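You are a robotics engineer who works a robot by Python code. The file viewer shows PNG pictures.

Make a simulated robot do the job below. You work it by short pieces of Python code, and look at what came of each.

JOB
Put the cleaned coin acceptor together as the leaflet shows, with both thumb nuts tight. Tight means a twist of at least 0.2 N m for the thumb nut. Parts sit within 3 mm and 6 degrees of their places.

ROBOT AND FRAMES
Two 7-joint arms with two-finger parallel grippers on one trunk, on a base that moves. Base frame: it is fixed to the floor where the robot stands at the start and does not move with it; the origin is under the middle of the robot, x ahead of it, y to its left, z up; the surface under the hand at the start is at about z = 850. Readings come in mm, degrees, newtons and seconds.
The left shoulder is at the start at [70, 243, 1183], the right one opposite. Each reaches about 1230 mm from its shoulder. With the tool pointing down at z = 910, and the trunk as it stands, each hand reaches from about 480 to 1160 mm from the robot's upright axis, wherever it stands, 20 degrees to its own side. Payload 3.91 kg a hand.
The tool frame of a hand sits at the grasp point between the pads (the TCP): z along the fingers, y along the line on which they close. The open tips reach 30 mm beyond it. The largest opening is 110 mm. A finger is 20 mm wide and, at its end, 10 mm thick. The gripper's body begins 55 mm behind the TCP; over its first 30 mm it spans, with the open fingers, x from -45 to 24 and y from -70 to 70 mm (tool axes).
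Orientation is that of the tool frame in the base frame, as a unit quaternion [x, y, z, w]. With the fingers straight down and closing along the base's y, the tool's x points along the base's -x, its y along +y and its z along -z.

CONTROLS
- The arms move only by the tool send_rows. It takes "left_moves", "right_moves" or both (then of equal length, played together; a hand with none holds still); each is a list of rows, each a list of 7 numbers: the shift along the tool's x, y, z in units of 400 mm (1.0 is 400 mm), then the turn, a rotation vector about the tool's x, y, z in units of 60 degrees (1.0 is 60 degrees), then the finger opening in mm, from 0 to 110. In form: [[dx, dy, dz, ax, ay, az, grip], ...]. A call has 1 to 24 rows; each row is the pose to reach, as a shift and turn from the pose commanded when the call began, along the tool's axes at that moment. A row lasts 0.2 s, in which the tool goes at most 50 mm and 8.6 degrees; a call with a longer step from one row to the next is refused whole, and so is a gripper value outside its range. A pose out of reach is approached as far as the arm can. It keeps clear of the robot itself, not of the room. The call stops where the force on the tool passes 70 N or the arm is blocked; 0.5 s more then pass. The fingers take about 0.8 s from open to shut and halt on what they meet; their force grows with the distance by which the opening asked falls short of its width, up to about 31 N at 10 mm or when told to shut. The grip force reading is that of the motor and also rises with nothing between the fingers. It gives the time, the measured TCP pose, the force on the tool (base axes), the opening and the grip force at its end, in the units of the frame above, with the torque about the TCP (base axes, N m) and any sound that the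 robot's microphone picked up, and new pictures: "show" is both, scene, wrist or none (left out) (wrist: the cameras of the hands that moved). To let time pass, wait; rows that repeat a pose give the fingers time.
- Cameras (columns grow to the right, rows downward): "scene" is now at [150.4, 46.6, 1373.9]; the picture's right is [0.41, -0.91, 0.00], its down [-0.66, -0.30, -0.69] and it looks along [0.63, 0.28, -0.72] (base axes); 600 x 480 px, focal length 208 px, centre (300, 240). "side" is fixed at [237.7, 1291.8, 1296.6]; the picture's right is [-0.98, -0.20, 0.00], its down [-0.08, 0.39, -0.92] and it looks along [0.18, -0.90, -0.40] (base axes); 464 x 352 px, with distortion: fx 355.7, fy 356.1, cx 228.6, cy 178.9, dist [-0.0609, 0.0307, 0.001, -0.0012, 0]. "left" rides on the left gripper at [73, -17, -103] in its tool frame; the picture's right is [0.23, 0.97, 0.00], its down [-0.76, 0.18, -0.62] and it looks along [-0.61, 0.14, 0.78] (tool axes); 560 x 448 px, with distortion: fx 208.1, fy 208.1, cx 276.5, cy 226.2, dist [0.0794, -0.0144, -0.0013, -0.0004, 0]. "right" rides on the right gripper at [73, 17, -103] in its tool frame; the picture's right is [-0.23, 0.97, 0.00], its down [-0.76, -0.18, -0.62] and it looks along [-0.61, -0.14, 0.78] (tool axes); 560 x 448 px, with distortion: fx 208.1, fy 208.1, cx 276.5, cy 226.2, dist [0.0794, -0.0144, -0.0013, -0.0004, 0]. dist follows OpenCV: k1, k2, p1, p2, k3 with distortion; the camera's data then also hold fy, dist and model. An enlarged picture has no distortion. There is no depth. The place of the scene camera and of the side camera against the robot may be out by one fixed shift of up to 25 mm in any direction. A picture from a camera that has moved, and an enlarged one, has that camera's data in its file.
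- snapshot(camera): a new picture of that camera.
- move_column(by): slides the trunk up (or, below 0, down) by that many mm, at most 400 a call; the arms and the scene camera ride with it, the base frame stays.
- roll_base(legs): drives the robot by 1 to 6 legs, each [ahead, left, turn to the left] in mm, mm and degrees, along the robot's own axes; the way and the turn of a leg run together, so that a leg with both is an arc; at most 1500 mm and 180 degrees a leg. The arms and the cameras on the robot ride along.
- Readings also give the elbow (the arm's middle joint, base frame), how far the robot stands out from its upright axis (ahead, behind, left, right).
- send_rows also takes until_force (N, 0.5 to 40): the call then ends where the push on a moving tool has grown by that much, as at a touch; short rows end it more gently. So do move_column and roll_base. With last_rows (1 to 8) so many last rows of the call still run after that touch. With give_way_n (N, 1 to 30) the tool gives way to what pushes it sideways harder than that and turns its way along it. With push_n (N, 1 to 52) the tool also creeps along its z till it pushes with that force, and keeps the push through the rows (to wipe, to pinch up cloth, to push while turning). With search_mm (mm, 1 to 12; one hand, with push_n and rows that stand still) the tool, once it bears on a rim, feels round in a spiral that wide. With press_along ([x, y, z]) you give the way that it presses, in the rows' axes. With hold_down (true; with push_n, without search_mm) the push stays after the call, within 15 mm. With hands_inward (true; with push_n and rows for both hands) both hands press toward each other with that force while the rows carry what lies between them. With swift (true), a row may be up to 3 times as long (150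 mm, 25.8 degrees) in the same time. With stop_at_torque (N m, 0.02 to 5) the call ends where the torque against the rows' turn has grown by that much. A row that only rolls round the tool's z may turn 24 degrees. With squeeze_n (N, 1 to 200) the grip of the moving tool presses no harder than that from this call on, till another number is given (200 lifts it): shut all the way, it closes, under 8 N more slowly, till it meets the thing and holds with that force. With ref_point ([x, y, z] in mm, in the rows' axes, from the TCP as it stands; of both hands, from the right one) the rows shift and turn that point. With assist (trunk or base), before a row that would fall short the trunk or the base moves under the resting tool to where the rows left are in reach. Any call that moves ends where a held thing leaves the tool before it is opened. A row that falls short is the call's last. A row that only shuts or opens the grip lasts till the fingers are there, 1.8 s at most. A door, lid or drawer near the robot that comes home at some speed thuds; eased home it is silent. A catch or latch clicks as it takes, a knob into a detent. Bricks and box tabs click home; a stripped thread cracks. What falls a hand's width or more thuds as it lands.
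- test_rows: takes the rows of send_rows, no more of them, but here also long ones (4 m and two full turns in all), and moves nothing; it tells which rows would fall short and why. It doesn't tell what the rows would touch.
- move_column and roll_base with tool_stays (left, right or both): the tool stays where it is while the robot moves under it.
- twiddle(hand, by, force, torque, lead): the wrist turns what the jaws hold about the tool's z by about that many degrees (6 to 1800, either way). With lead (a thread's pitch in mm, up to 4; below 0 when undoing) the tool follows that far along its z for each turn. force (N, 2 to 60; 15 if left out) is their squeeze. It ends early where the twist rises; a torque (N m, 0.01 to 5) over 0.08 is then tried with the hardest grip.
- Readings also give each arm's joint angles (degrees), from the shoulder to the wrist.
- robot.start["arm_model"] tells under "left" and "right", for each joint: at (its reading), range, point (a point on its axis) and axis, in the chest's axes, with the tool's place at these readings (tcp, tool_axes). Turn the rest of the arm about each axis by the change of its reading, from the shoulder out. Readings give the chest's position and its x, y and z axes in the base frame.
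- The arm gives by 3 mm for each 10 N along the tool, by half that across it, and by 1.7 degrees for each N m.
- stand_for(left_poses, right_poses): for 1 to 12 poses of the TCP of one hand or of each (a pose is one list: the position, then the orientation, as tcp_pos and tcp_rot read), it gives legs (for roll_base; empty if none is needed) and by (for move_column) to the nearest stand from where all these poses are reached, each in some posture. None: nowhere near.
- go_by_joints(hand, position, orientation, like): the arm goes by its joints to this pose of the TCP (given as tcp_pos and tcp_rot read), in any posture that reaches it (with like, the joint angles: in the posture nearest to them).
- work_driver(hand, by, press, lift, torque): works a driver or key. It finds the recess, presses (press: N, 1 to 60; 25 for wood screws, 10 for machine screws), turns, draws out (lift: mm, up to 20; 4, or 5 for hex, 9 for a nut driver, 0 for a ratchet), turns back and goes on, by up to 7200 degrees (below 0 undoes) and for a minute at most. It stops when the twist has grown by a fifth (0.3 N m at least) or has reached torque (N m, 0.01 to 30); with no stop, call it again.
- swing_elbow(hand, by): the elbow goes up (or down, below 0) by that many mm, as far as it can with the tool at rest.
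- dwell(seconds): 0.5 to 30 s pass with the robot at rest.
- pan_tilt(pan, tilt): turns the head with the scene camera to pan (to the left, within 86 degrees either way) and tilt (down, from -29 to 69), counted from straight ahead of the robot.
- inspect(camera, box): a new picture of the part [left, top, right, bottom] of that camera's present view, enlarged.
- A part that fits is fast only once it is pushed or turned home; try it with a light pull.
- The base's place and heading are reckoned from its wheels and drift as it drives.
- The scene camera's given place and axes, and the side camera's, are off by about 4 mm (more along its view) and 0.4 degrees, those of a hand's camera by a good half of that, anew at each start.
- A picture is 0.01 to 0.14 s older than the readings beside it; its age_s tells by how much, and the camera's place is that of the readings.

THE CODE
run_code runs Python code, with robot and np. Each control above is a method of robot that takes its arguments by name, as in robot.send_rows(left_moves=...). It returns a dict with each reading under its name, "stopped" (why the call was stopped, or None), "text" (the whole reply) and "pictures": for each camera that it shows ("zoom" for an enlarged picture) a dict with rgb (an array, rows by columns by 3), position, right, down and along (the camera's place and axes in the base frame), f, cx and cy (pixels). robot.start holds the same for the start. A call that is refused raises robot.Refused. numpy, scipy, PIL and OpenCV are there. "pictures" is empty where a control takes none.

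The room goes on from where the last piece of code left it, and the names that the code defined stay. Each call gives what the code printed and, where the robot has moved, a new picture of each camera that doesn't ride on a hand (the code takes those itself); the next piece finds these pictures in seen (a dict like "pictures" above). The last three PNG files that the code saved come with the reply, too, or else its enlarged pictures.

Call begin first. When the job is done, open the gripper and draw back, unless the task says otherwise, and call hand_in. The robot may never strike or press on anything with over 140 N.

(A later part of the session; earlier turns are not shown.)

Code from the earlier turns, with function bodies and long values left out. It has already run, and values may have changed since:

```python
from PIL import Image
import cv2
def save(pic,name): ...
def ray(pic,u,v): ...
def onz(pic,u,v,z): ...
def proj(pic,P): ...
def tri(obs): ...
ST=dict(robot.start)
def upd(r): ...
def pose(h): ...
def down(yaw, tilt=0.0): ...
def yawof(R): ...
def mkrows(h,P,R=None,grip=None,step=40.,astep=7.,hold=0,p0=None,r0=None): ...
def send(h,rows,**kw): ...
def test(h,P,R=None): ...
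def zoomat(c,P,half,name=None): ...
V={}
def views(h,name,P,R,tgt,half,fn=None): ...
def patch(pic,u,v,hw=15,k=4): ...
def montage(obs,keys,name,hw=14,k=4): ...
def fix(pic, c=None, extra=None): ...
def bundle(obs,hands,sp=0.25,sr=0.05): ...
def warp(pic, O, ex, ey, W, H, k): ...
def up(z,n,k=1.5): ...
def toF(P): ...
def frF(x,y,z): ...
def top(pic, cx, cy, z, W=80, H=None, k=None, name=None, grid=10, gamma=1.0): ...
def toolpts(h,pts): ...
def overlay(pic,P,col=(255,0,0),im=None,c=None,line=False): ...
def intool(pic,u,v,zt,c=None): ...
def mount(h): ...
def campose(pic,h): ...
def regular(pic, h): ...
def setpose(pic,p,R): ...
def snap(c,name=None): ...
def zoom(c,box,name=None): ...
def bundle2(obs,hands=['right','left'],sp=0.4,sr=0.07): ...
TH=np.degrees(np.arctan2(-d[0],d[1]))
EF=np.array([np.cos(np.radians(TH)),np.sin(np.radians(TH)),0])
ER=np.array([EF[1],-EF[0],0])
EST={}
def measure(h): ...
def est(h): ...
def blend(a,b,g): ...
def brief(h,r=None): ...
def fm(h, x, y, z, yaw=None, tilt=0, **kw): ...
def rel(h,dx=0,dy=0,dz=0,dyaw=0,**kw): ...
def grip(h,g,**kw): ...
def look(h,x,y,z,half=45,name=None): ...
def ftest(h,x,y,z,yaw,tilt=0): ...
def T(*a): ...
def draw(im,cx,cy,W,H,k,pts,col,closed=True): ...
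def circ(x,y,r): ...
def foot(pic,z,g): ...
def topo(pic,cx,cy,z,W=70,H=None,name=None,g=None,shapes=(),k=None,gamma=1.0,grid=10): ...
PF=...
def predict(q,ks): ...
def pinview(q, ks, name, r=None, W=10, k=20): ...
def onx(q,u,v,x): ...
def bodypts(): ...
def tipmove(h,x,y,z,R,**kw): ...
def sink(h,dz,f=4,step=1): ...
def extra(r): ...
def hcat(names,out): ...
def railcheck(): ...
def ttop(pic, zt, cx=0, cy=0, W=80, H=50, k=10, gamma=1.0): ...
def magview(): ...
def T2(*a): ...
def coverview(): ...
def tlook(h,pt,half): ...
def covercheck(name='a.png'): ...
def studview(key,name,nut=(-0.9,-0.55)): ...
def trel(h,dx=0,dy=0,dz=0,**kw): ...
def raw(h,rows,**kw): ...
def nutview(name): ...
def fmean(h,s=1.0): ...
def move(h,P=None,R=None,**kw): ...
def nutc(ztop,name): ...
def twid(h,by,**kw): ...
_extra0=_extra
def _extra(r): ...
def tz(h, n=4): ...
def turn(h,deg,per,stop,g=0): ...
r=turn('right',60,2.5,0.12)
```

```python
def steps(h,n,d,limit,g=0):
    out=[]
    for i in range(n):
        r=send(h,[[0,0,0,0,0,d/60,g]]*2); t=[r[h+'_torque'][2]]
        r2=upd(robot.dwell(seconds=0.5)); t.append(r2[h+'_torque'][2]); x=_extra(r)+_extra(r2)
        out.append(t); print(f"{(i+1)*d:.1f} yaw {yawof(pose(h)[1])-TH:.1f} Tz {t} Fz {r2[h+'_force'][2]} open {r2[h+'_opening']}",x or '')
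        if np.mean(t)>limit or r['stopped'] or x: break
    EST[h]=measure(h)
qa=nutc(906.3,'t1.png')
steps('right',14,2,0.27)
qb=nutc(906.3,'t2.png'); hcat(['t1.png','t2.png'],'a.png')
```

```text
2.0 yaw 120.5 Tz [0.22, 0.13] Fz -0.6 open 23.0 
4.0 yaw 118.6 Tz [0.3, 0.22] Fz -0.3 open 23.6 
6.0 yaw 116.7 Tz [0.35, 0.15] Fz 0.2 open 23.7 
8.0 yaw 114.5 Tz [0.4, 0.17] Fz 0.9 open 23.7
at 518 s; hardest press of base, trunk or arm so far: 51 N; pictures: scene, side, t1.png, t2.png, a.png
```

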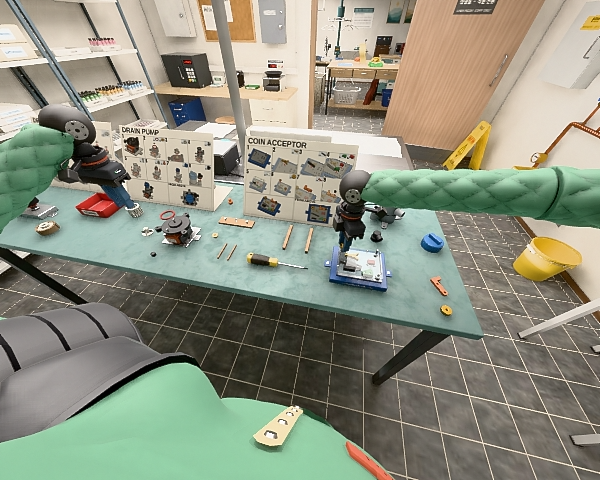

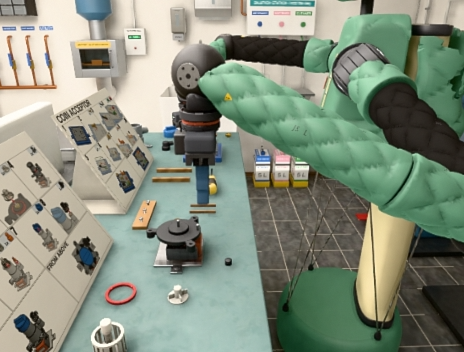

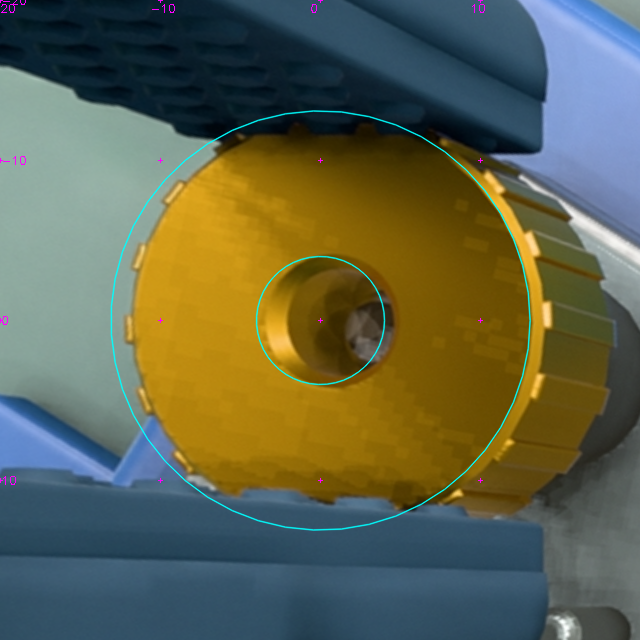

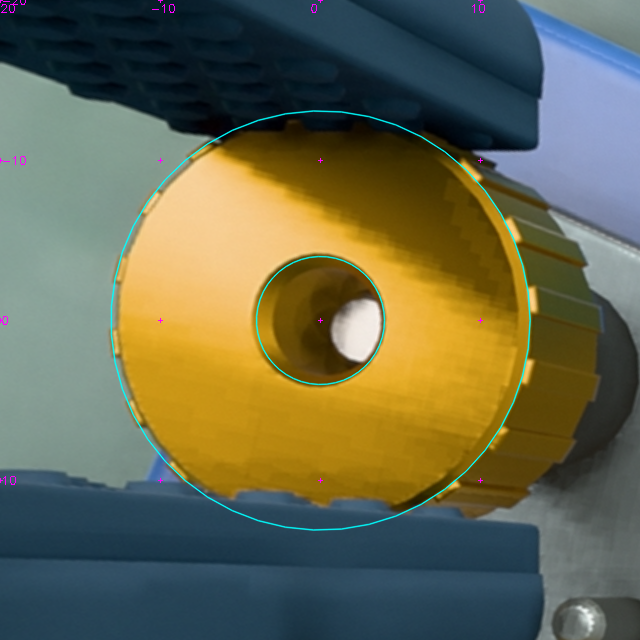

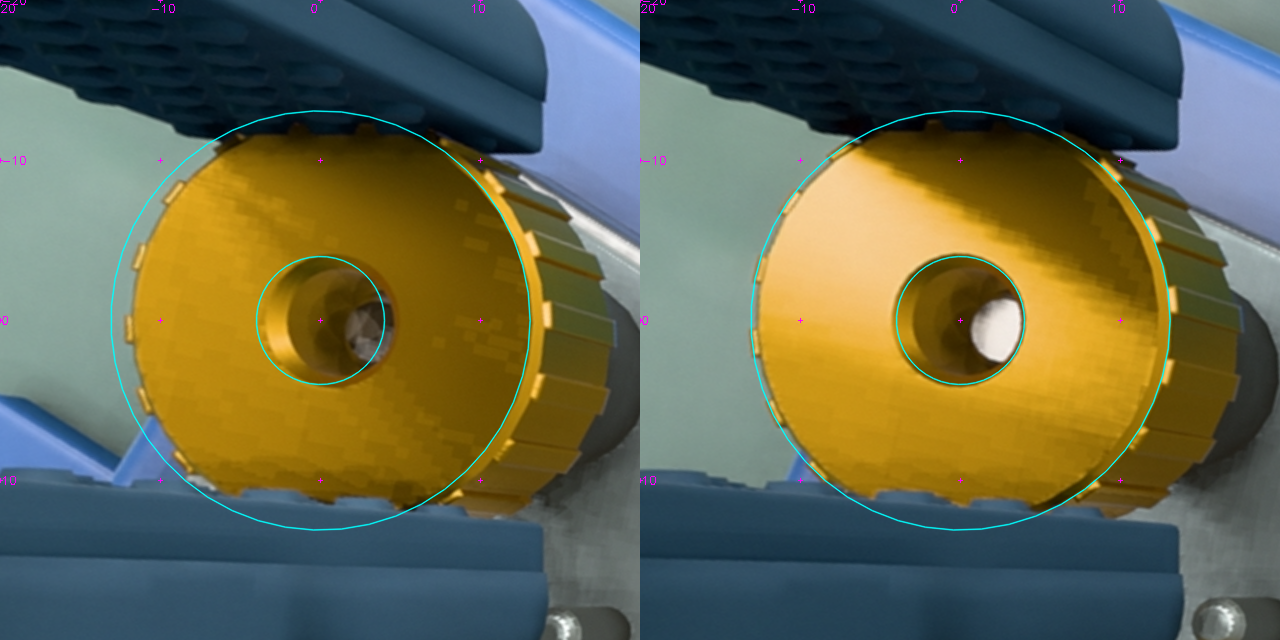

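```python
def ribs(key,ztop,name=None):
    X,Y,_=PF[key]; q=look('right',X,Y,ztop,40); k=16; W=40
    im=top(q,X,Y,ztop,W,W,k,None,0); g=cv2.cvtColor(im,cv2.COLOR_RGB2GRAY).astype(np.float32)
    if name: Image.fromarray(topo(q,X,Y,ztop,W,k=k)).save(name)
    return q
grip('right',34)
ribs('A',906.3,'t1.png'); brief('right')
r=twid('right',40,lead=1.0,torque=0.3,force=30); print(ST['right_elbow'],ST['right_joint angles'])
ribs('A',906.3,'t2.png'); hcat(['t1.png','t2.png'],'a.png')
```

```text
right t=518.7 F-pos=[-54.46  43.54 928.1 ] yaw=114.50 lean=[ 0.04 -0.22] force=[-0.05  0.22 -0.3 ] T=[0.01, 0.04, 0.0] open=34.7 gf=0.0 stop=None
right t=518.7 F-pos=[-54.46  43.54 928.1 ] yaw=114.50 lean=[ 0.04 -0.22] force=[-0.05  0.22 -0.3 ] T=[0.01, 0.04, 0.0] open=34.7 gf=0.0 stop=None
right t=528.5 F-pos=[-55.06  42.85 926.59] yaw=112.49 lean=[ 0.51 -0.17] force=[-0.42 -0.52  0.5 ] T=[0.01, 0.0, -0.01] open=37.4 gf=0.1 stop=the twist at the wrist rose to the torque asked for
['fingers rolled: 1.0', 'strokes: 2', 'stopped: the twist at the wrist rose to the torque asked for']
[588.8, -398.9, 1221.2] [93.9, 20.7, -102.0, 112.0, 89.1, -79.0, -34.1]
at 529 s; hardest press of base, trunk or arm so far: 51 N; pictures: scene, side, t1.png, t2.png, a.png
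```

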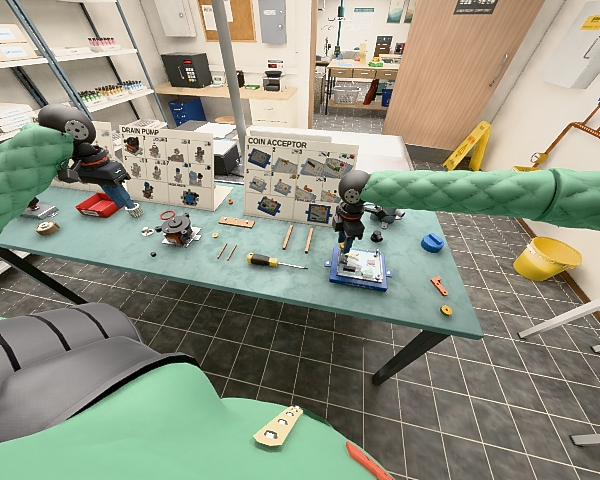

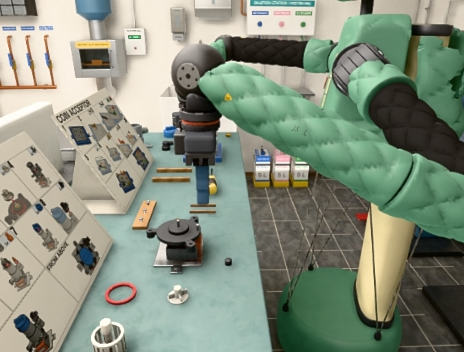

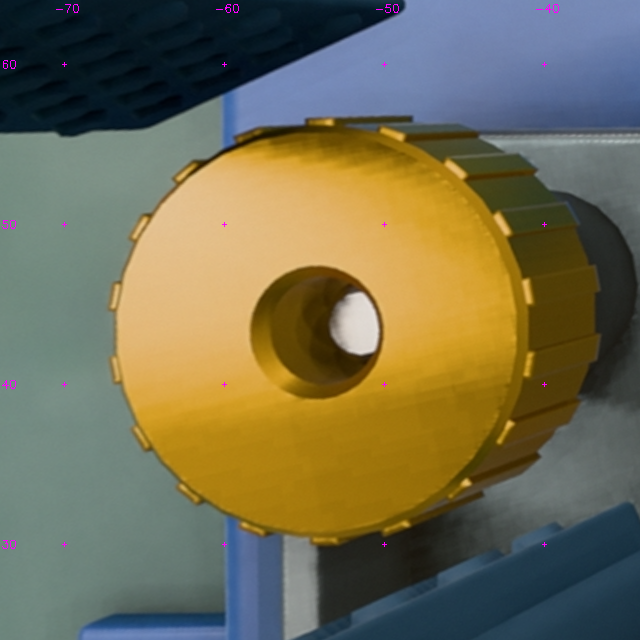

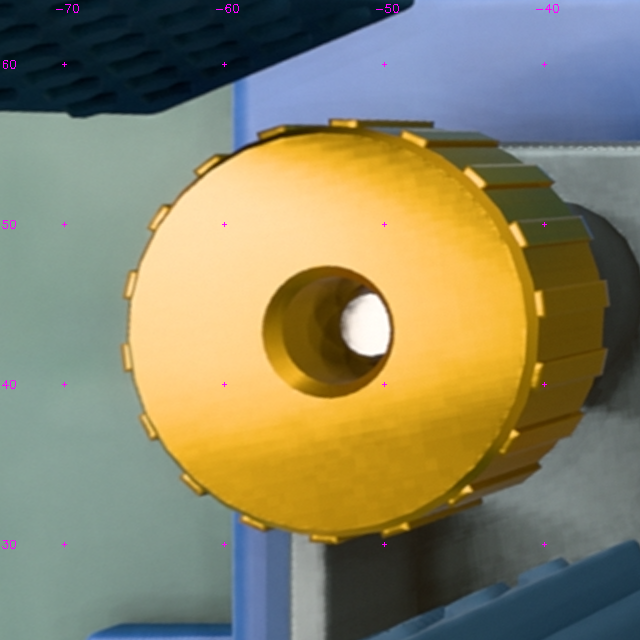

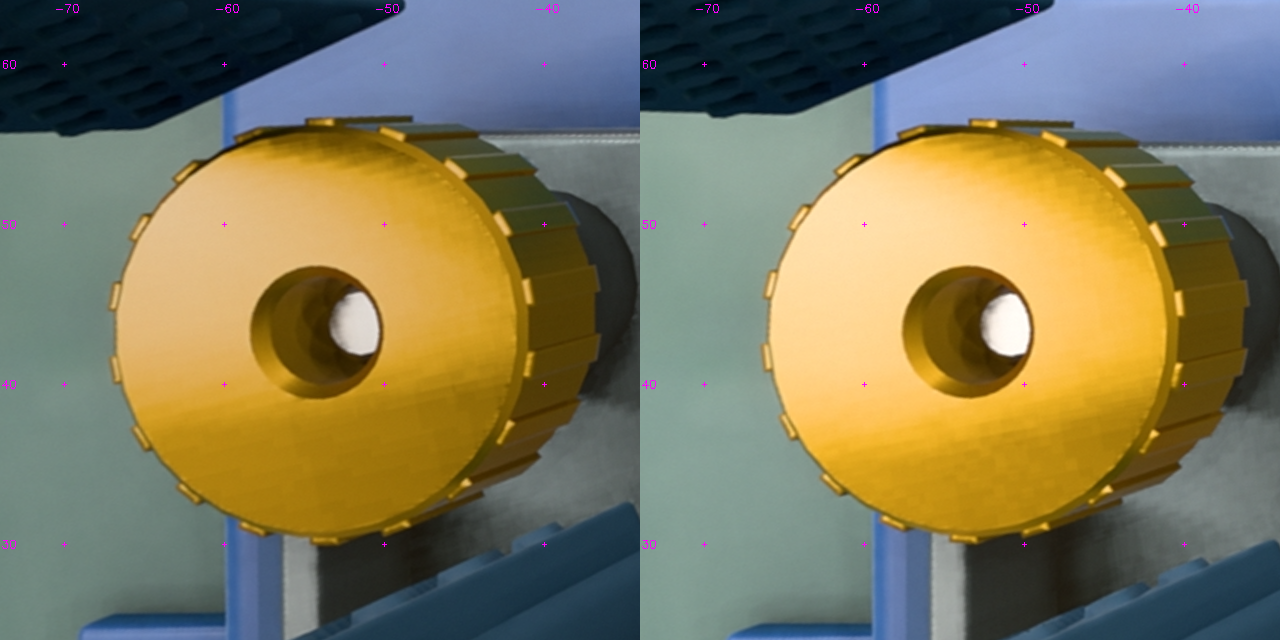

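```python
rel('right',0,0,40,step=8,quiet=True)
fm('right',100,-40,980,90,quiet=True)
fm('right',240,-101,960,90,grip=35,quiet=True)
fm('right',240,-101,910,90,step=12,hold=3)
print(ST['right_joint angles'],ST['right_elbow'])
q=V['n2']=look('right',240,-101,860,50,'a.png')
topo(q,240,-101,865,50,name='b.png',g=35)
```

```text
right t=534.8 F-pos=[ 239.73 -101.58  909.54] yaw=89.97 lean=[-0.02  0.03] force=[-0.58 -1.2   0.2 ] T=[0.01, 0.0, 0.0] open=35.1 gf=0.1 stop=None
[94.4, 59.4, -107.5, 133.6, 81.9, -78.3, -27.9] [376.6, -689.6, 1207.4]
at 535 s; hardest press of base, trunk or arm so far: 51 N; pictures: scene, side, a.png, b.png
```

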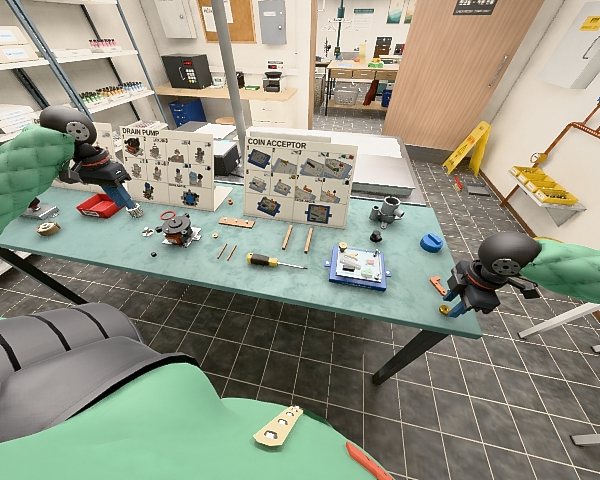

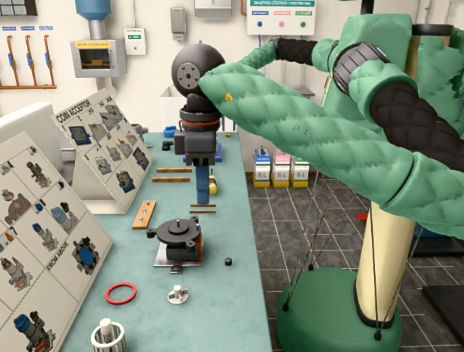

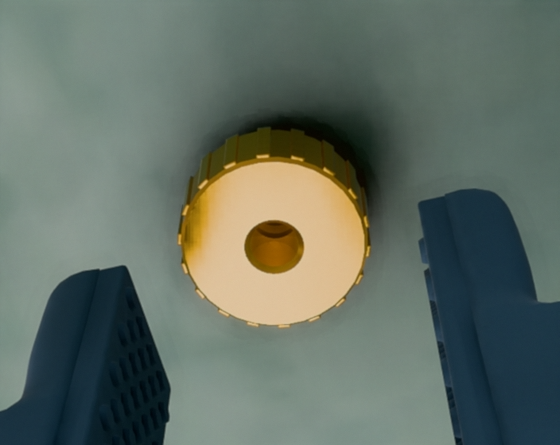

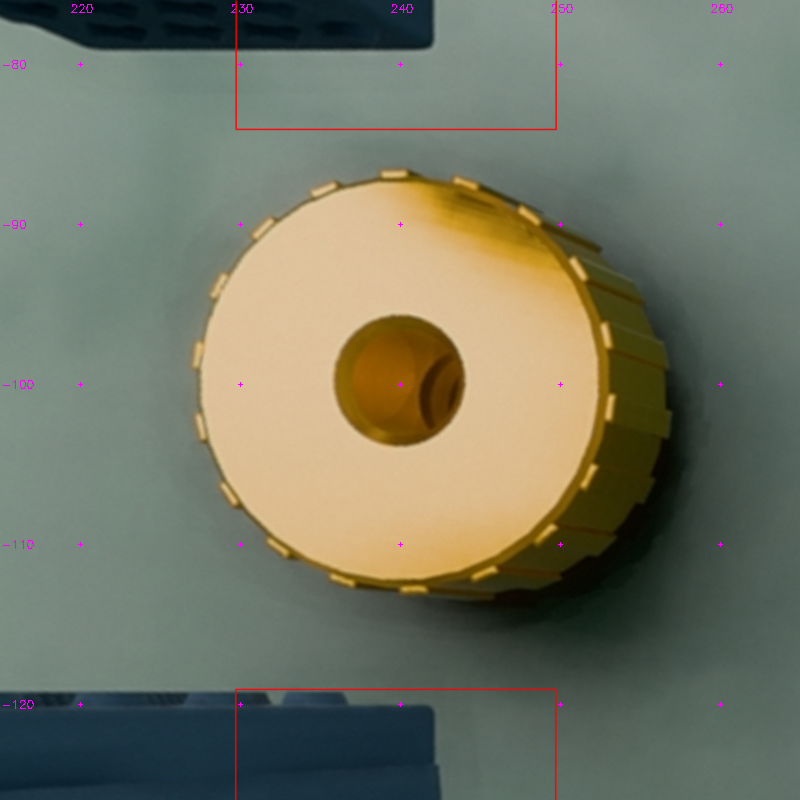

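```python
fm('right',239.7,-99.7,897,90,step=8,quiet=True)
fm('right',239.7,-99.7,883,90,step=3,hold=2,until_force=4)
grip('right',0,squeeze_n=200)
rel('right',0,0,10,step=4)
upd(robot.dwell(seconds=2))
p,R=est('right'); nutc(p[2]-18.4,'a.png')
fm('right',230,-95,965,90,step=15,quiet=True)
fm('right',54,-44,967,130,step=20,hold=3)
print(ST['right_joint angles'],ST['right_elbow'])
q=studview('B','b.png',nut=(0,0))
```

```text
right t=537.2 F-pos=[ 240.21 -100.06  882.7 ] yaw=89.97 lean=[-0.01  0.01] force=[-0.48 -0.3  -0.1 ] T=[0.01, -0.01, -0.03] open=35.1 gf=0.0 stop=None
right t=538.2 F-pos=[ 240.21 -100.06  882.7 ] yaw=89.97 lean=[-0.01  0.01] force=[ 0.1  -0.02 -0.2 ] T=[0.04, 0.0, 0.03] open=23.1 gf=31.0 stop=None
right t=539.3 F-pos=[240.46 -99.78 892.82] yaw=89.97 lean=[-0.01 -0.  ] force=[-0.46 -0.2  -0.4 ] T=[0.01, -0.01, -0.03] open=23.1 gf=31.4 stop=None
right t=545.6 F-pos=[ 53.56 -43.58 966.5 ] yaw=130.03 lean=[-0.03  0.05] force=[-0.47  0.21  0.1 ] T=[-0.03, 0.03, -0.01] open=23.1 gf=30.9 stop=None
[97.4, 35.6, -102.2, 127.4, 89.6, -79.9, -51.5] [525.8, -526.8, 1246.7]
at 546 s; hardest press of base, trunk or arm so far: 51 N; pictures: scene, side, a.png, b.png
```

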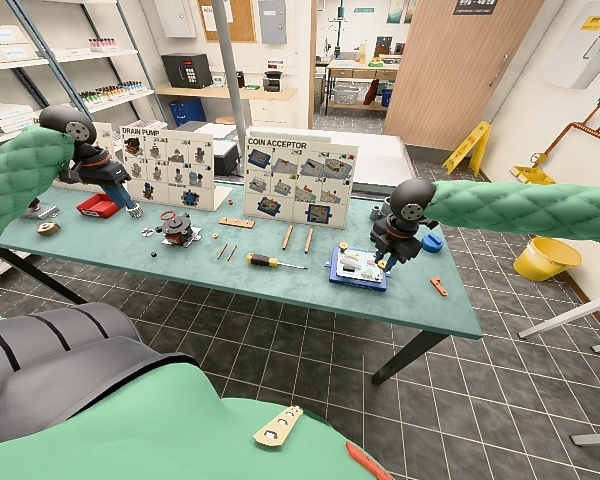

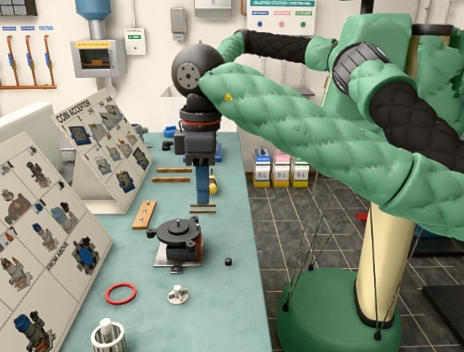

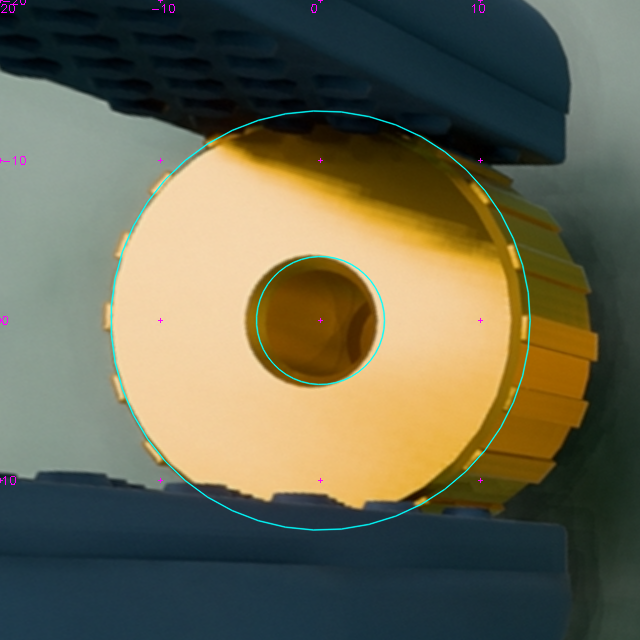

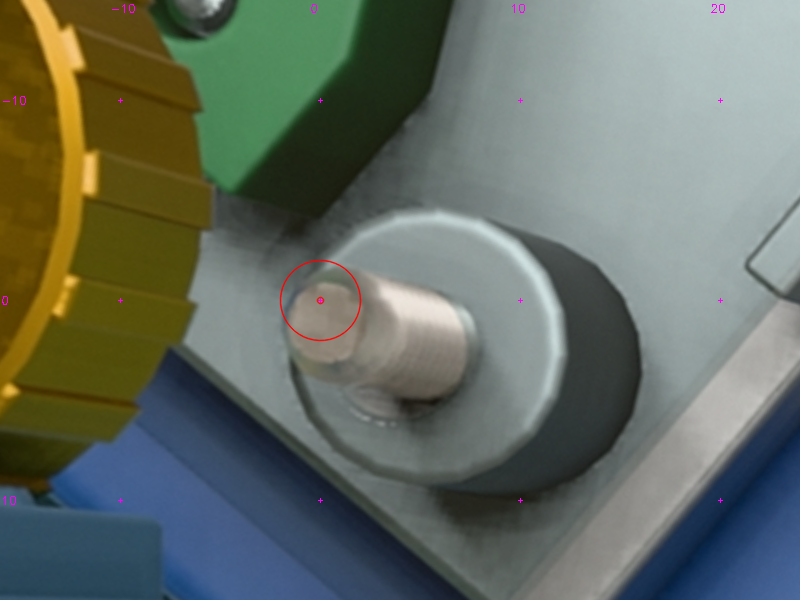

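```python
trel('right',0.7,1.0,27,step=6,hold=3)
sink('right',14,f=4,step=0.7)
print(fmean('right'))
```

```text
right t=547.3 F-pos=[ 54.58 -44.31 939.73] yaw=130.03 lean=[-0.04  0.04] force=[-0.09  0.53  0.1 ] T=[-0.02, 0.0, -0.01] open=23.1 gf=30.8 stop=None
  !! ['stopped in row 17 (right hand): the force on the tool changed by as much as was asked']
right t=551.7 F-pos=[ 54.43 -43.86 929.49] yaw=129.99 lean=[-0.18  0.15] force=[-2.88  4.03 -2.1 ] T=[0.08, -0.05, 0.02] open=23.1 gf=31.3 stop=None
(array([-3.42,  3.95, -1.5 ]), [0.05, -0.07, -0.02])
at 553 s; hardest press of base, trunk or arm so far: 51 N; pictures: scene, side
```

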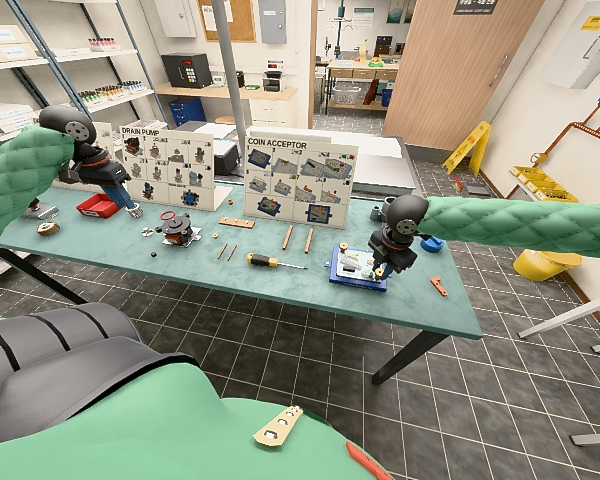

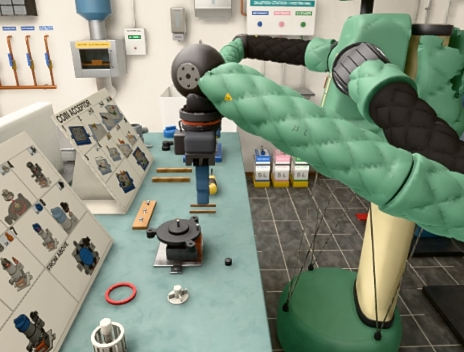

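```python
rel('right',-0.5,0.6,0,hold=2,quiet=True); print(fmean('right'))
def stroke(h,deg=120,push=None):
    if ST[h+'_elbow'][2]<1150:
        upd(robot.swing_elbow(hand=h,by=1230-ST[h+'_elbow'][2])); print('elbow raised',ST[h+'_elbow'])
    send(h,[[0,0,0,0,0,0,0.]]*2,squeeze_n=18)
    n=int(deg/10); rows=[[0,0,deg*(i+1)/n/360/400,0,0,deg*(i+1)/n/60,0.] for i in range(n)]
    kw=dict(push_n=push) if push else {}
    y0=yawof(pose(h)[1]); r=send(h,rows,stop_at_torque=0.1,**kw); F=np.array(r[h+'_force'])
    d=(y0-yawof(pose(h)[1])+90)%360-90
    print('turned %.0f z %.1f'%(d,r[h+'_tcp_pos'][2]),'F',np.array([F@ER,F@EF,F[2]]),'Tz',r[h+'_torque'][2],'open',r[h+'_opening'],'elbow',r[h+'_elbow'][2],_extra(r) or '')
    if r['stopped'] or _extra(r): EST[h]=measure(h); return False,F
    send(h,[[0,0,0,0,0,0,34.]]*2)
    n=int(np.ceil(deg/15)); send(h,[[0,0,0,0,0,-deg*(i+1)/n/60,34.] for i in range(n)]+[[0,0,0,0,0,-deg/60,34.]])
    EST[h]=measure(h); return True,F
for i in range(3):
    ok,F=stroke('right',push=3 if i<3 else None)
    if not ok: break
brief('right'); nutc(910.5,'a.png')
```

```text
(array([ 1.92, -1.05,  1.  ]), [0.04, -0.03, -0.01])
turned 120 z 929.5 F [-0.58 -4.38  0.9 ] Tz 0.02 open 23.2 elbow 1181.7 
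turned 120 z 928.0 F [ 2.65 -2.34  0.2 ] Tz -0.02 open 24.8 elbow 1152.9 
turned 120 z 925.6 F [-0.6  -2.22  0.5 ] Tz 0.05 open 23.6 elbow 1129.4 
right t=576.4 F-pos=[ 53.96 -43.86 924.9 ] yaw=130.09 lean=[ 0.04 -0.13] force=[-0.83 -0.94  0.7 ] T=[0.03, 0.0, 0.0] open=34.4 gf=0.1 stop=None
at 576 s; hardest press of base, trunk or arm so far: 51 N; pictures: scene, side, a.png
```

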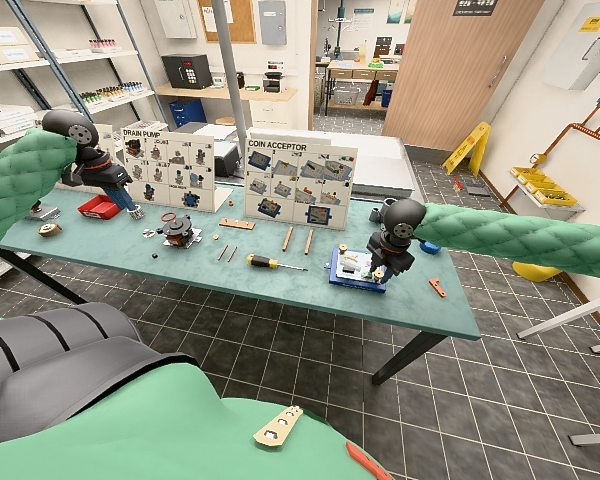

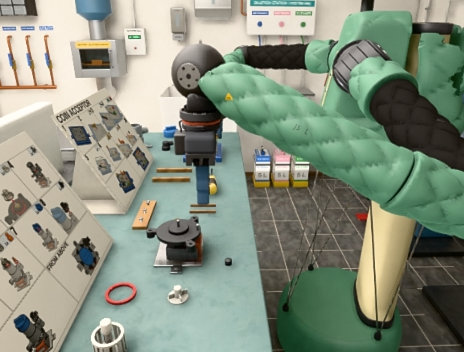

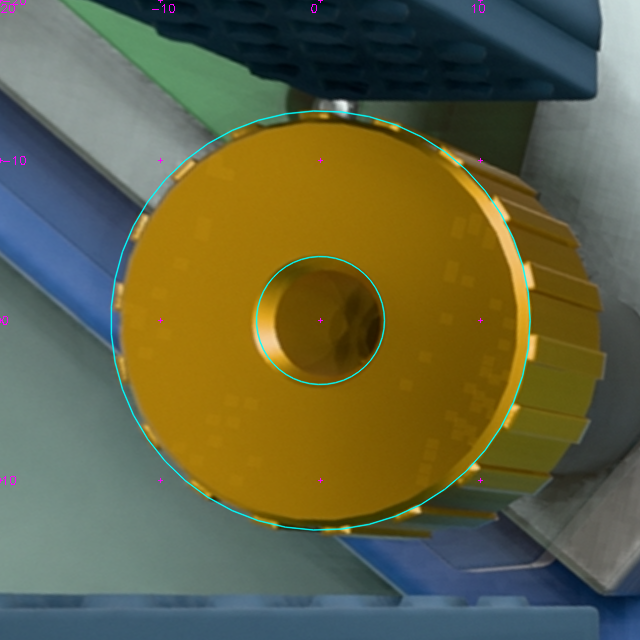

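```python
rel('right',0,-0.2,4.5,quiet=True)
for i in range(14):
    ok,F=stroke('right')
    if not ok: break
brief('right'); print(ST['right_elbow']); nutc(906.5,'a.png')
```

```text
turned 120 z 929.8 F [ 2.71 -1.64  2.  ] Tz 0.02 open 24.8 elbow 1133.7 
turned 120 z 930.0 F [ 1.46 -2.17 -0.2 ] Tz 0.03 open 23.4 elbow 1128.5 
turned 121 z 928.7 F [-2.27  2.66  0.6 ] Tz 0.03 open 23.5 elbow 1133.5 
turned 120 z 929.2 F [ 0.43  2.36 -0.3 ] Tz 0.05 open 24.7 elbow 1128.8 
turned 120 z 928.1 F [ 2.37 -0.84 -0.3 ] Tz 0.01 open 23.6 elbow 1136.7 
turned 120 z 926.9 F [2.02 0.77 0.9 ] Tz 0.05 open 24.6 elbow 1134.4 
turned 119 z 928.6 F [-0.87 -2.06  0.1 ] Tz 0.01 open 23.7 elbow 1131.6 
turned 120 z 926.4 F [-3.01  2.11  0.5 ] Tz 0.01 open 24.8 elbow 1133.7 
turned 120 z 925.7 F [ 0.39 -1.01  1.2 ] Tz 0.05 open 23.5 elbow 1133.2 
turned 35 z 925.4 F [-1.37 -1.54  0.5 ] Tz -0.01 open 24.8 elbow 1154.0 ['stopped in row 4 (right hand): the torque grew by the amount asked; the commanded pose is now the measured one']
right t=640.5 F-pos=[ 54.85 -43.98 926.01] yaw=95.21 lean=[ 0.16 -0.28] force=[-1.37 -1.54  0.5 ] T=[0.03, 0.01, -0.01] open=24.8 gf=15.8 stop=stopped in row 4 (right hand): the torque grew by the amount asked; the commanded pose is now the measured one
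[525.6, -533.9, 1154.0]
at 641 s; hardest press of base, trunk or arm so far: 51 N; pictures: scene, side, a.png
```

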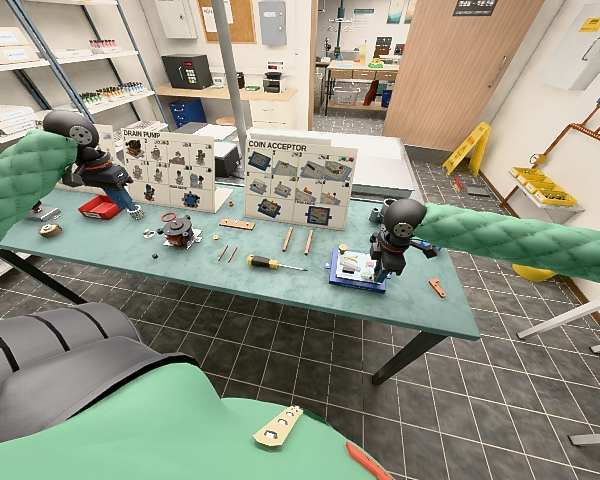

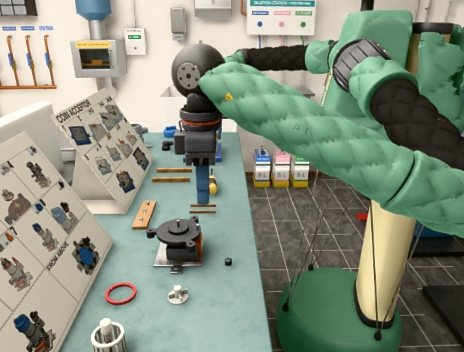

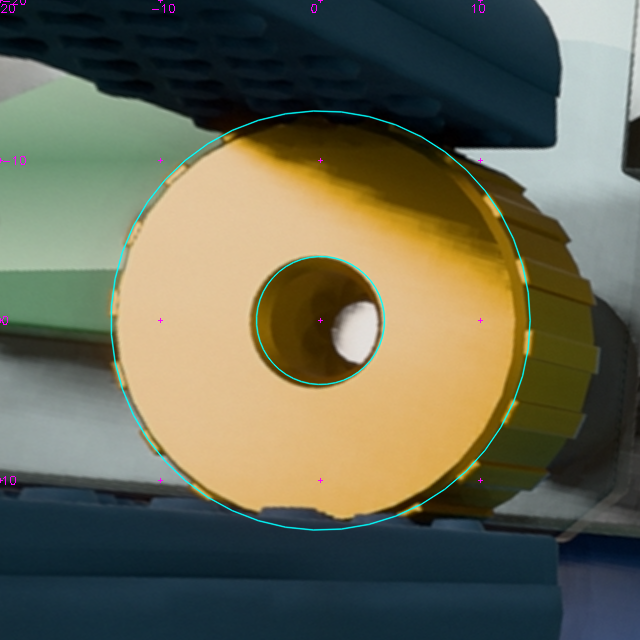

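```python
grip('right',0,squeeze_n=200)
def steps2(h,n,d,limit,g=0):
    for i in range(n):
        r=send(h,[[0,0,0,0,0,d/60,g]]*2); t=[r[h+'_torque'][2]]
        r2=upd(robot.dwell(seconds=0.5)); t.append(r2[h+'_torque'][2]); x=_extra(r)+_extra(r2)
        print(f"{(i+1)*d:.1f} yaw {yawof(pose(h)[1])-TH:.1f} Tz {t} Fz {r2[h+'_force'][2]} open {r2[h+'_opening']}",x or '')
        if max(t)>=limit or r['stopped'] or x: break
    EST[h]=measure(h)
ribs('B',906.3,'t1.png')
steps2('right',16,2,0.37)
ribs('B',906.3,'t2.png'); hcat(['t1.png','t2.png'],'a.png')
import os; os.remove('t1.png'); os.remove('t2.png')
```

```text
right t=641.1 F-pos=[ 54.85 -43.98 926.01] yaw=95.21 lean=[ 0.16 -0.28] force=[ 1.27 -0.29 -0.2 ] T=[0.0, 0.06, 0.04] open=24.4 gf=29.9 stop=None
2.0 yaw 93.6 Tz [0.08, 0.05] Fz 0.2 open 24.4 
4.0 yaw 91.7 Tz [0.09, 0.02] Fz 0.3 open 24.4 
6.0 yaw 89.8 Tz [0.1, 0.04] Fz 2.2 open 24.4 
8.0 yaw 87.8 Tz [0.09, 0.1] Fz 2.5 open 24.4 
10.0 yaw 85.6 Tz [0.11, 0.07] Fz 3.5 open 24.4 
12.0 yaw 83.6 Tz [0.09, 0.09] Fz 4.2 open 24.4 
14.0 yaw 81.7 Tz [0.09, 0.02] Fz 0.8 open 24.4 
16.0 yaw 79.5 Tz [0.15, 0.05] Fz -1.0 open 24.3 
18.0 yaw 77.5 Tz [0.06, 0.06] Fz -0.4 open 24.3 
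20.0 yaw 75.7 Tz [0.1, 0.06] Fz -0.5 open 24.3 
22.0 yaw 73.6 Tz [0.15, 0.06] Fz -0.6 open 24.3 
24.0 yaw 71.9 Tz [0.14, 0.04] Fz 1.2 open 24.3 
26.0 yaw 69.8 Tz [0.11, 0.07] Fz 0.5 open 24.3 
28.0 yaw 67.8 Tz [0.11, 0.07] Fz 0.8 open 24.3 
30.0 yaw 66.0 Tz [0.14, 0.09] Fz 0.3 open 24.3 
32.0 yaw 63.6 Tz [0.15, 0.11] Fz 0.8 open 24.3
at 658 s; hardest press of base, trunk or arm so far: 51 N; pictures: scene, side, a.png
```

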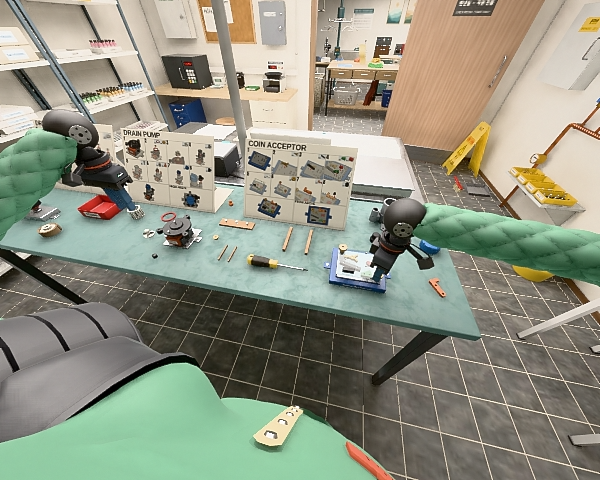

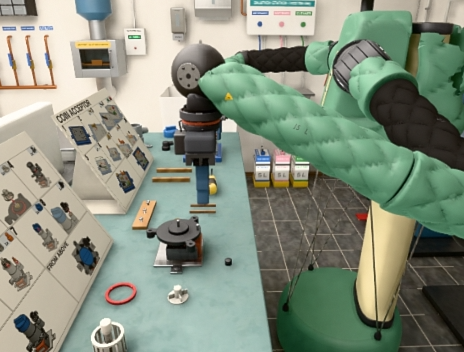

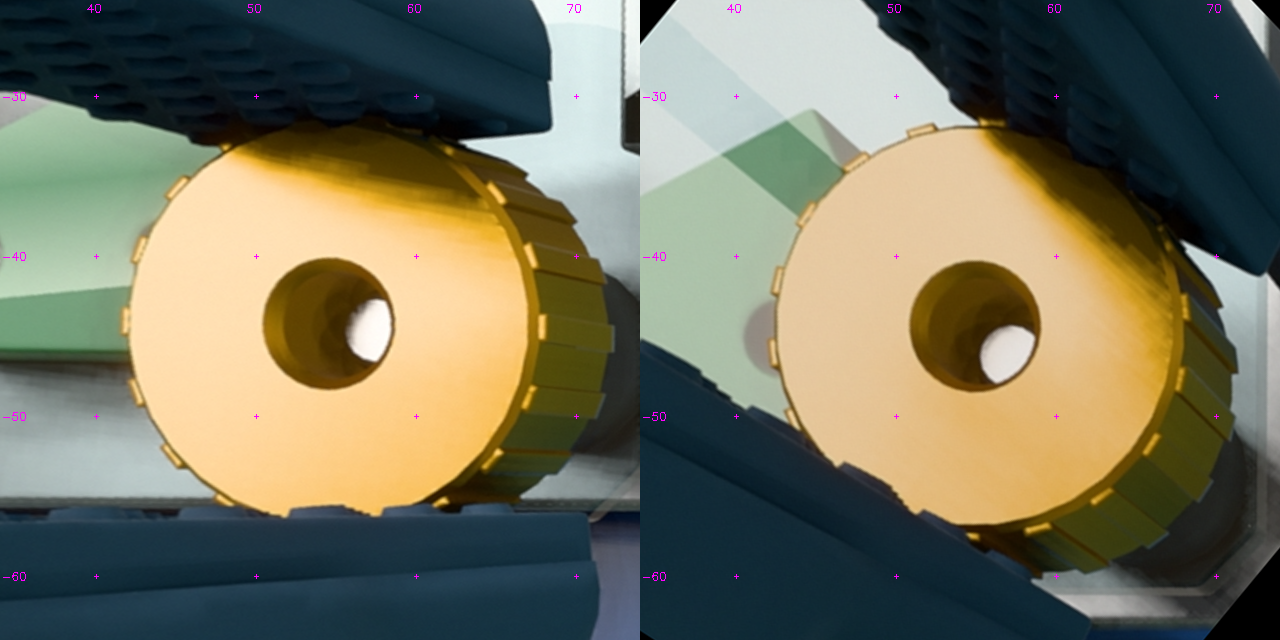

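```python
grip('right',34)
fm('right',54.3,-44,926,130,hold=2)
upd(robot.swing_elbow(hand='right',by=1230-ST['right_elbow'][2])); EST['right']=measure('right')
nutc(906.2,'a.png')
grip('right',0,squeeze_n=200)
steps2('right',24,4,0.35)
print(ST['right_elbow'])
```

```text
right t=658.5 F-pos=[ 54.75 -44.16 925.52] yaw=63.55 lean=[ 0.39 -0.08] force=[-0.07 -0.29 -0.5 ] T=[-0.01, -0.03, 0.01] open=34.2 gf=0.0 stop=None
right t=661.2 F-pos=[ 53.8  -43.64 926.64] yaw=130.00 lean=[-0.08 -0.1 ] force=[ 0.41  0.01 -0.4 ] T=[-0.01, 0.03, -0.03] open=34.2 gf=0.1 stop=None
right t=662.9 F-pos=[ 52.98 -43.85 927.2 ] yaw=129.97 lean=[-0.24  0.08] force=[ 2.54 -1.91  0.5 ] T=[0.06, 0.03, -0.04] open=24.5 gf=31.2 stop=None
4.0 yaw 126.1 Tz [-0.04, -0.06] Fz 0.6 open 23.8 
8.0 yaw 122.1 Tz [-0.09, -0.07] Fz 1.5 open 23.4 
12.0 yaw 117.9 Tz [0.15, 0.04] Fz 0.4 open 23.2 
16.0 yaw 114.0 Tz [0.16, 0.04] Fz 0.7 open 23.2 
20.0 yaw 109.9 Tz [0.14, 0.11] Fz 0.9 open 23.2 
24.0 yaw 106.0 Tz [0.16, 0.02] Fz -0.3 open 23.2 
28.0 yaw 102.0 Tz [0.17, 0.12] Fz 0.5 open 23.2 
32.0 yaw 97.9 Tz [0.19, 0.08] Fz 1.6 open 23.2 
36.0 yaw 94.1 Tz [0.2, 0.09] Fz 0.2 open 23.2 
40.0 yaw 90.1 Tz [0.16, 0.1] Fz 0.7 open 23.2 
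44.0 yaw 86.4 Tz [0.18, 0.09] Fz 0.4 open 23.2 
48.0 yaw 82.1 Tz [0.19, 0.09] Fz 2.6 open 23.2 
52.0 yaw 78.4 Tz [0.22, 0.16] Fz 2.5 open 23.2 
56.0 yaw 74.1 Tz [0.2, 0.11] Fz 5.0 open 23.2 
60.0 yaw 70.1 Tz [0.25, 0.09] Fz 1.2 open 23.2 
64.0 yaw 66.1 Tz [0.25, 0.11] Fz 3.2 open 23.2 
68.0 yaw 62.0 Tz [0.25, 0.12] Fz 0.7 open 23.2 
72.0 yaw 58.1 Tz [0.24, 0.12] Fz -0.1 open 23.2 
76.0 yaw 54.1 Tz [0.33, 0.11] Fz 1.0 open 23.2 
80.0 yaw 50.2 Tz [0.26, 0.12] Fz -0.2 open 23.2 
84.0 yaw 46.5 Tz [0.28, 0.14] Fz 0.7 open 23.2 
88.0 yaw 42.3 Tz [0.24, 0.2] Fz 0.9 open 23.1 
92.0 yaw 38.4 Tz [0.26, 0.25] Fz 1.1 open 23.1 
96.0 yaw 34.2 Tz [0.3, 0.14] Fz 0.9 open 23.1 
[526.0, -533.9, 1158.8]
at 688 s; hardest press of base, trunk or arm so far: 51 N; pictures: scene, side, a.png
```

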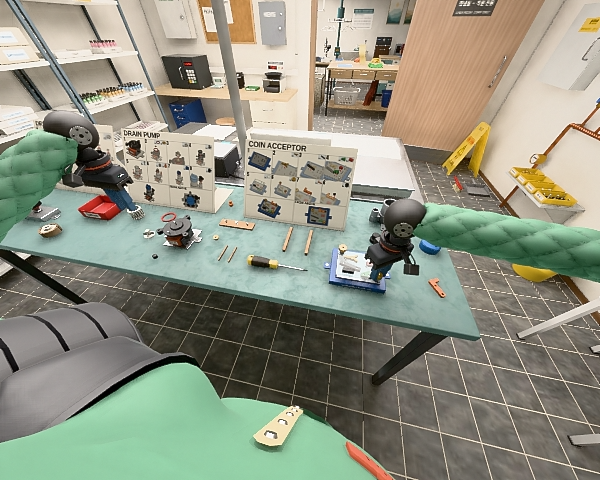

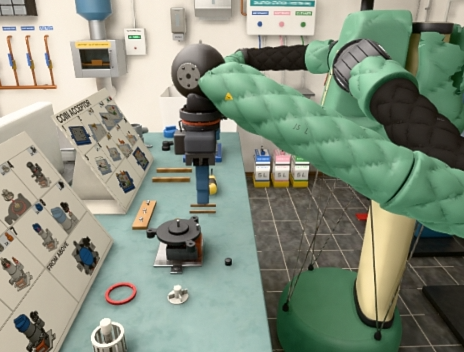

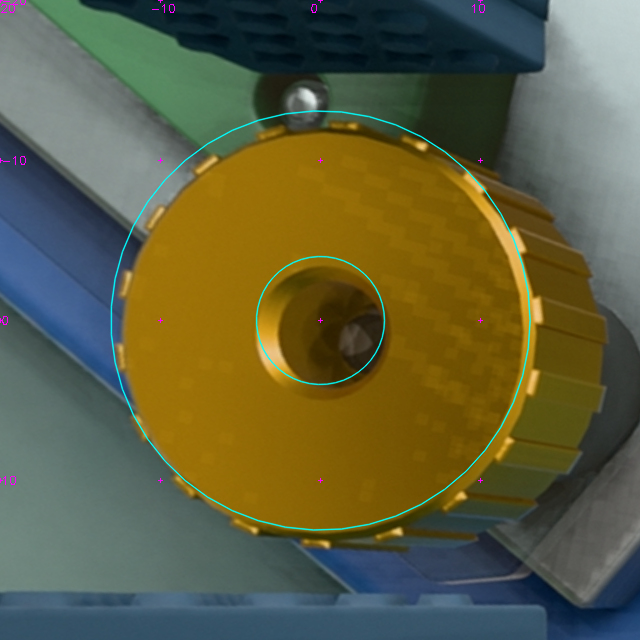

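```python
steps2('right',10,4,0.40)
grip('right',34)
fm('right',54.3,-44,926,110,hold=2)
ribs('B',906,'t1.png')
r=twid('right',30,lead=1.0,torque=0.3,force=30); print(ST['right_elbow'])
ribs('B',906,'t2.png'); hcat(['t1.png','t2.png'],'a.png'); os.remove('t1.png'); os.remove('t2.png')
```

```text
4.0 yaw 30.2 Tz [0.21, 0.11] Fz 1.2 open 23.1 
8.0 yaw 26.5 Tz [0.25, 0.14] Fz 0.6 open 23.1 
12.0 yaw 22.3 Tz [0.29, 0.16] Fz 1.9 open 23.1 
16.0 yaw 18.1 Tz [0.27, 0.15] Fz 1.4 open 23.1 
20.0 yaw 13.9 Tz [0.31, 0.2] Fz 0.8 open 23.1 
24.0 yaw 10.4 Tz [0.33, 0.16] Fz 0.5 open 23.2 
28.0 yaw 6.4 Tz [0.39, 0.21] Fz 1.0 open 23.2 
32.0 yaw 2.5 Tz [0.44, 0.2] Fz 1.1 open 23.2 
right t=697.1 F-pos=[ 53.63 -43.55 926.93] yaw=2.47 lean=[-0.07  0.07] force=[ 0.2  -0.04  0.4 ] T=[0.0, -0.02, -0.02] open=34.5 gf=0.0 stop=None
right t=701.2 F-pos=[ 54.31 -44.1  926.27] yaw=109.82 lean=[-0.06 -0.16] force=[-1.55  0.86  0.3 ] T=[-0.04, 0.01, 0.02] open=34.5 gf=0.2 stop=None
right t=711.1 F-pos=[ 55.88 -43.92 925.7 ] yaw=91.69 lean=[ 0.16 -0.21] force=[ 0.74 -0.37 -0.2 ] T=[0.05, -0.01, 0.01] open=37.9 gf=0.0 stop=the twist at the wrist rose to the torque asked for
['fingers rolled: 11.0', 'strokes: 2', 'stopped: the twist at the wrist rose to the torque asked for']
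[524.0, -534.9, 1165.6]
at 711 s; hardest press of base, trunk or arm so far: 51 N; pictures: scene, side, a.png
```

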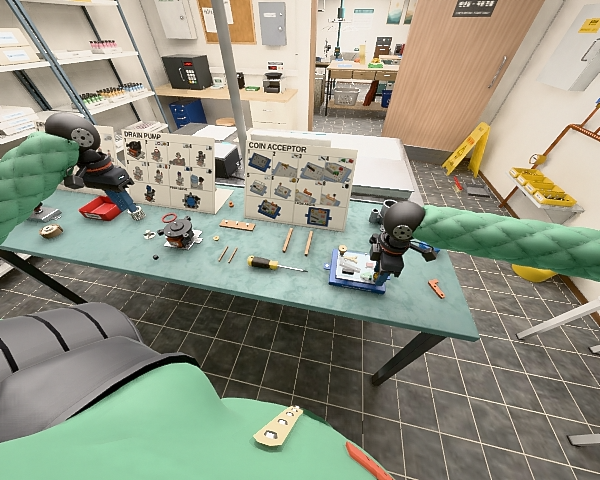

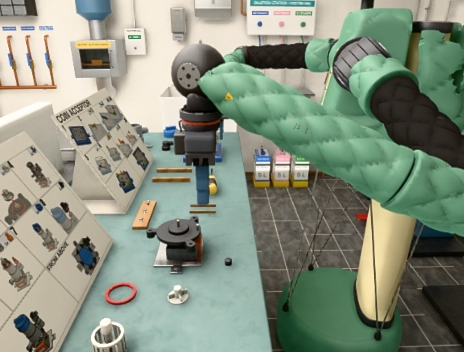

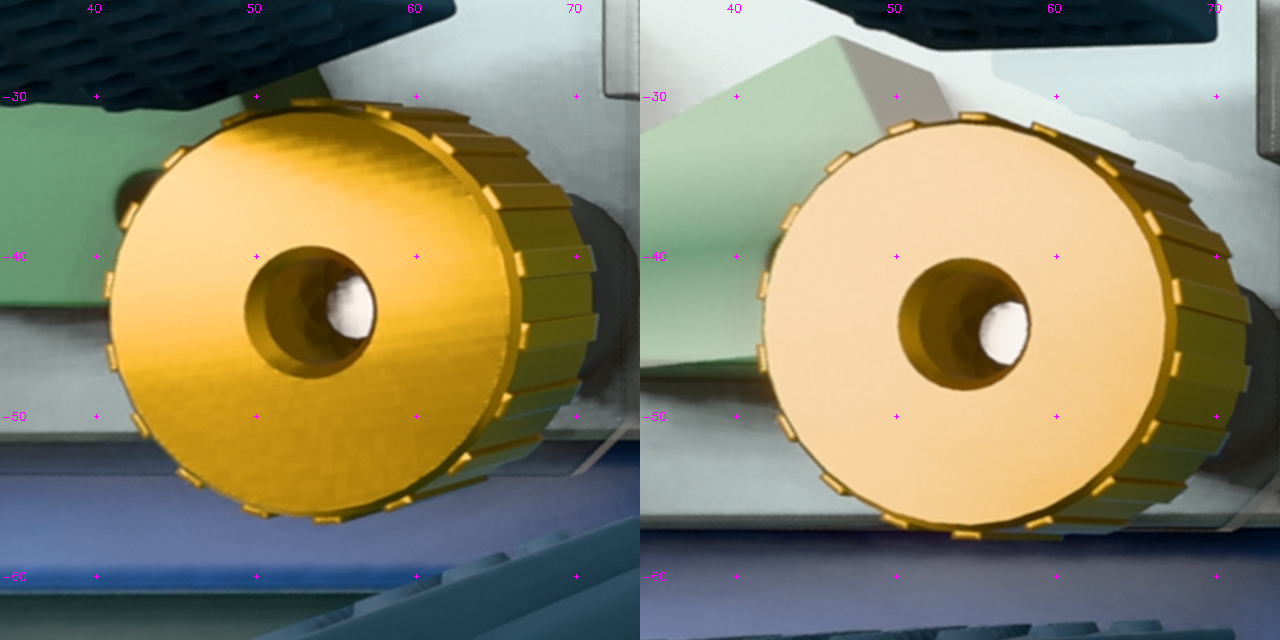

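```python
rel('right',0,0,40,step=8,quiet=True)
upd(robot.swing_elbow(hand='right',by=1230-ST['right_elbow'][2])); EST['right']=measure('right')
fm('right',245,-27,965,27,grip=26,quiet=True)
fm('right',245,-27,905,27,step=12,hold=3)
print(ST['right_elbow'])
q=V['lv1']=look('right',243,-20,858,70,'a.png')
a=topo(q,242,-18,858,80,g=26,k=8); b=topo(V['lv0'],242,-18,858,80,k=8); Image.fromarray(np.hstack([a,b])).save('b.png')
```

```text
right t=717.8 F-pos=[244.73 -26.55 904.6 ] yaw=27.03 lean=[-0.04  0.14] force=[0.16 0.27 0.2 ] T=[0.04, -0.01, 0.01] open=26.1 gf=0.0 stop=None
[402.0, -668.3, 1153.3]
at 718 s; hardest press of base, trunk or arm so far: 51 N; pictures: scene, side, a.png, b.png
```

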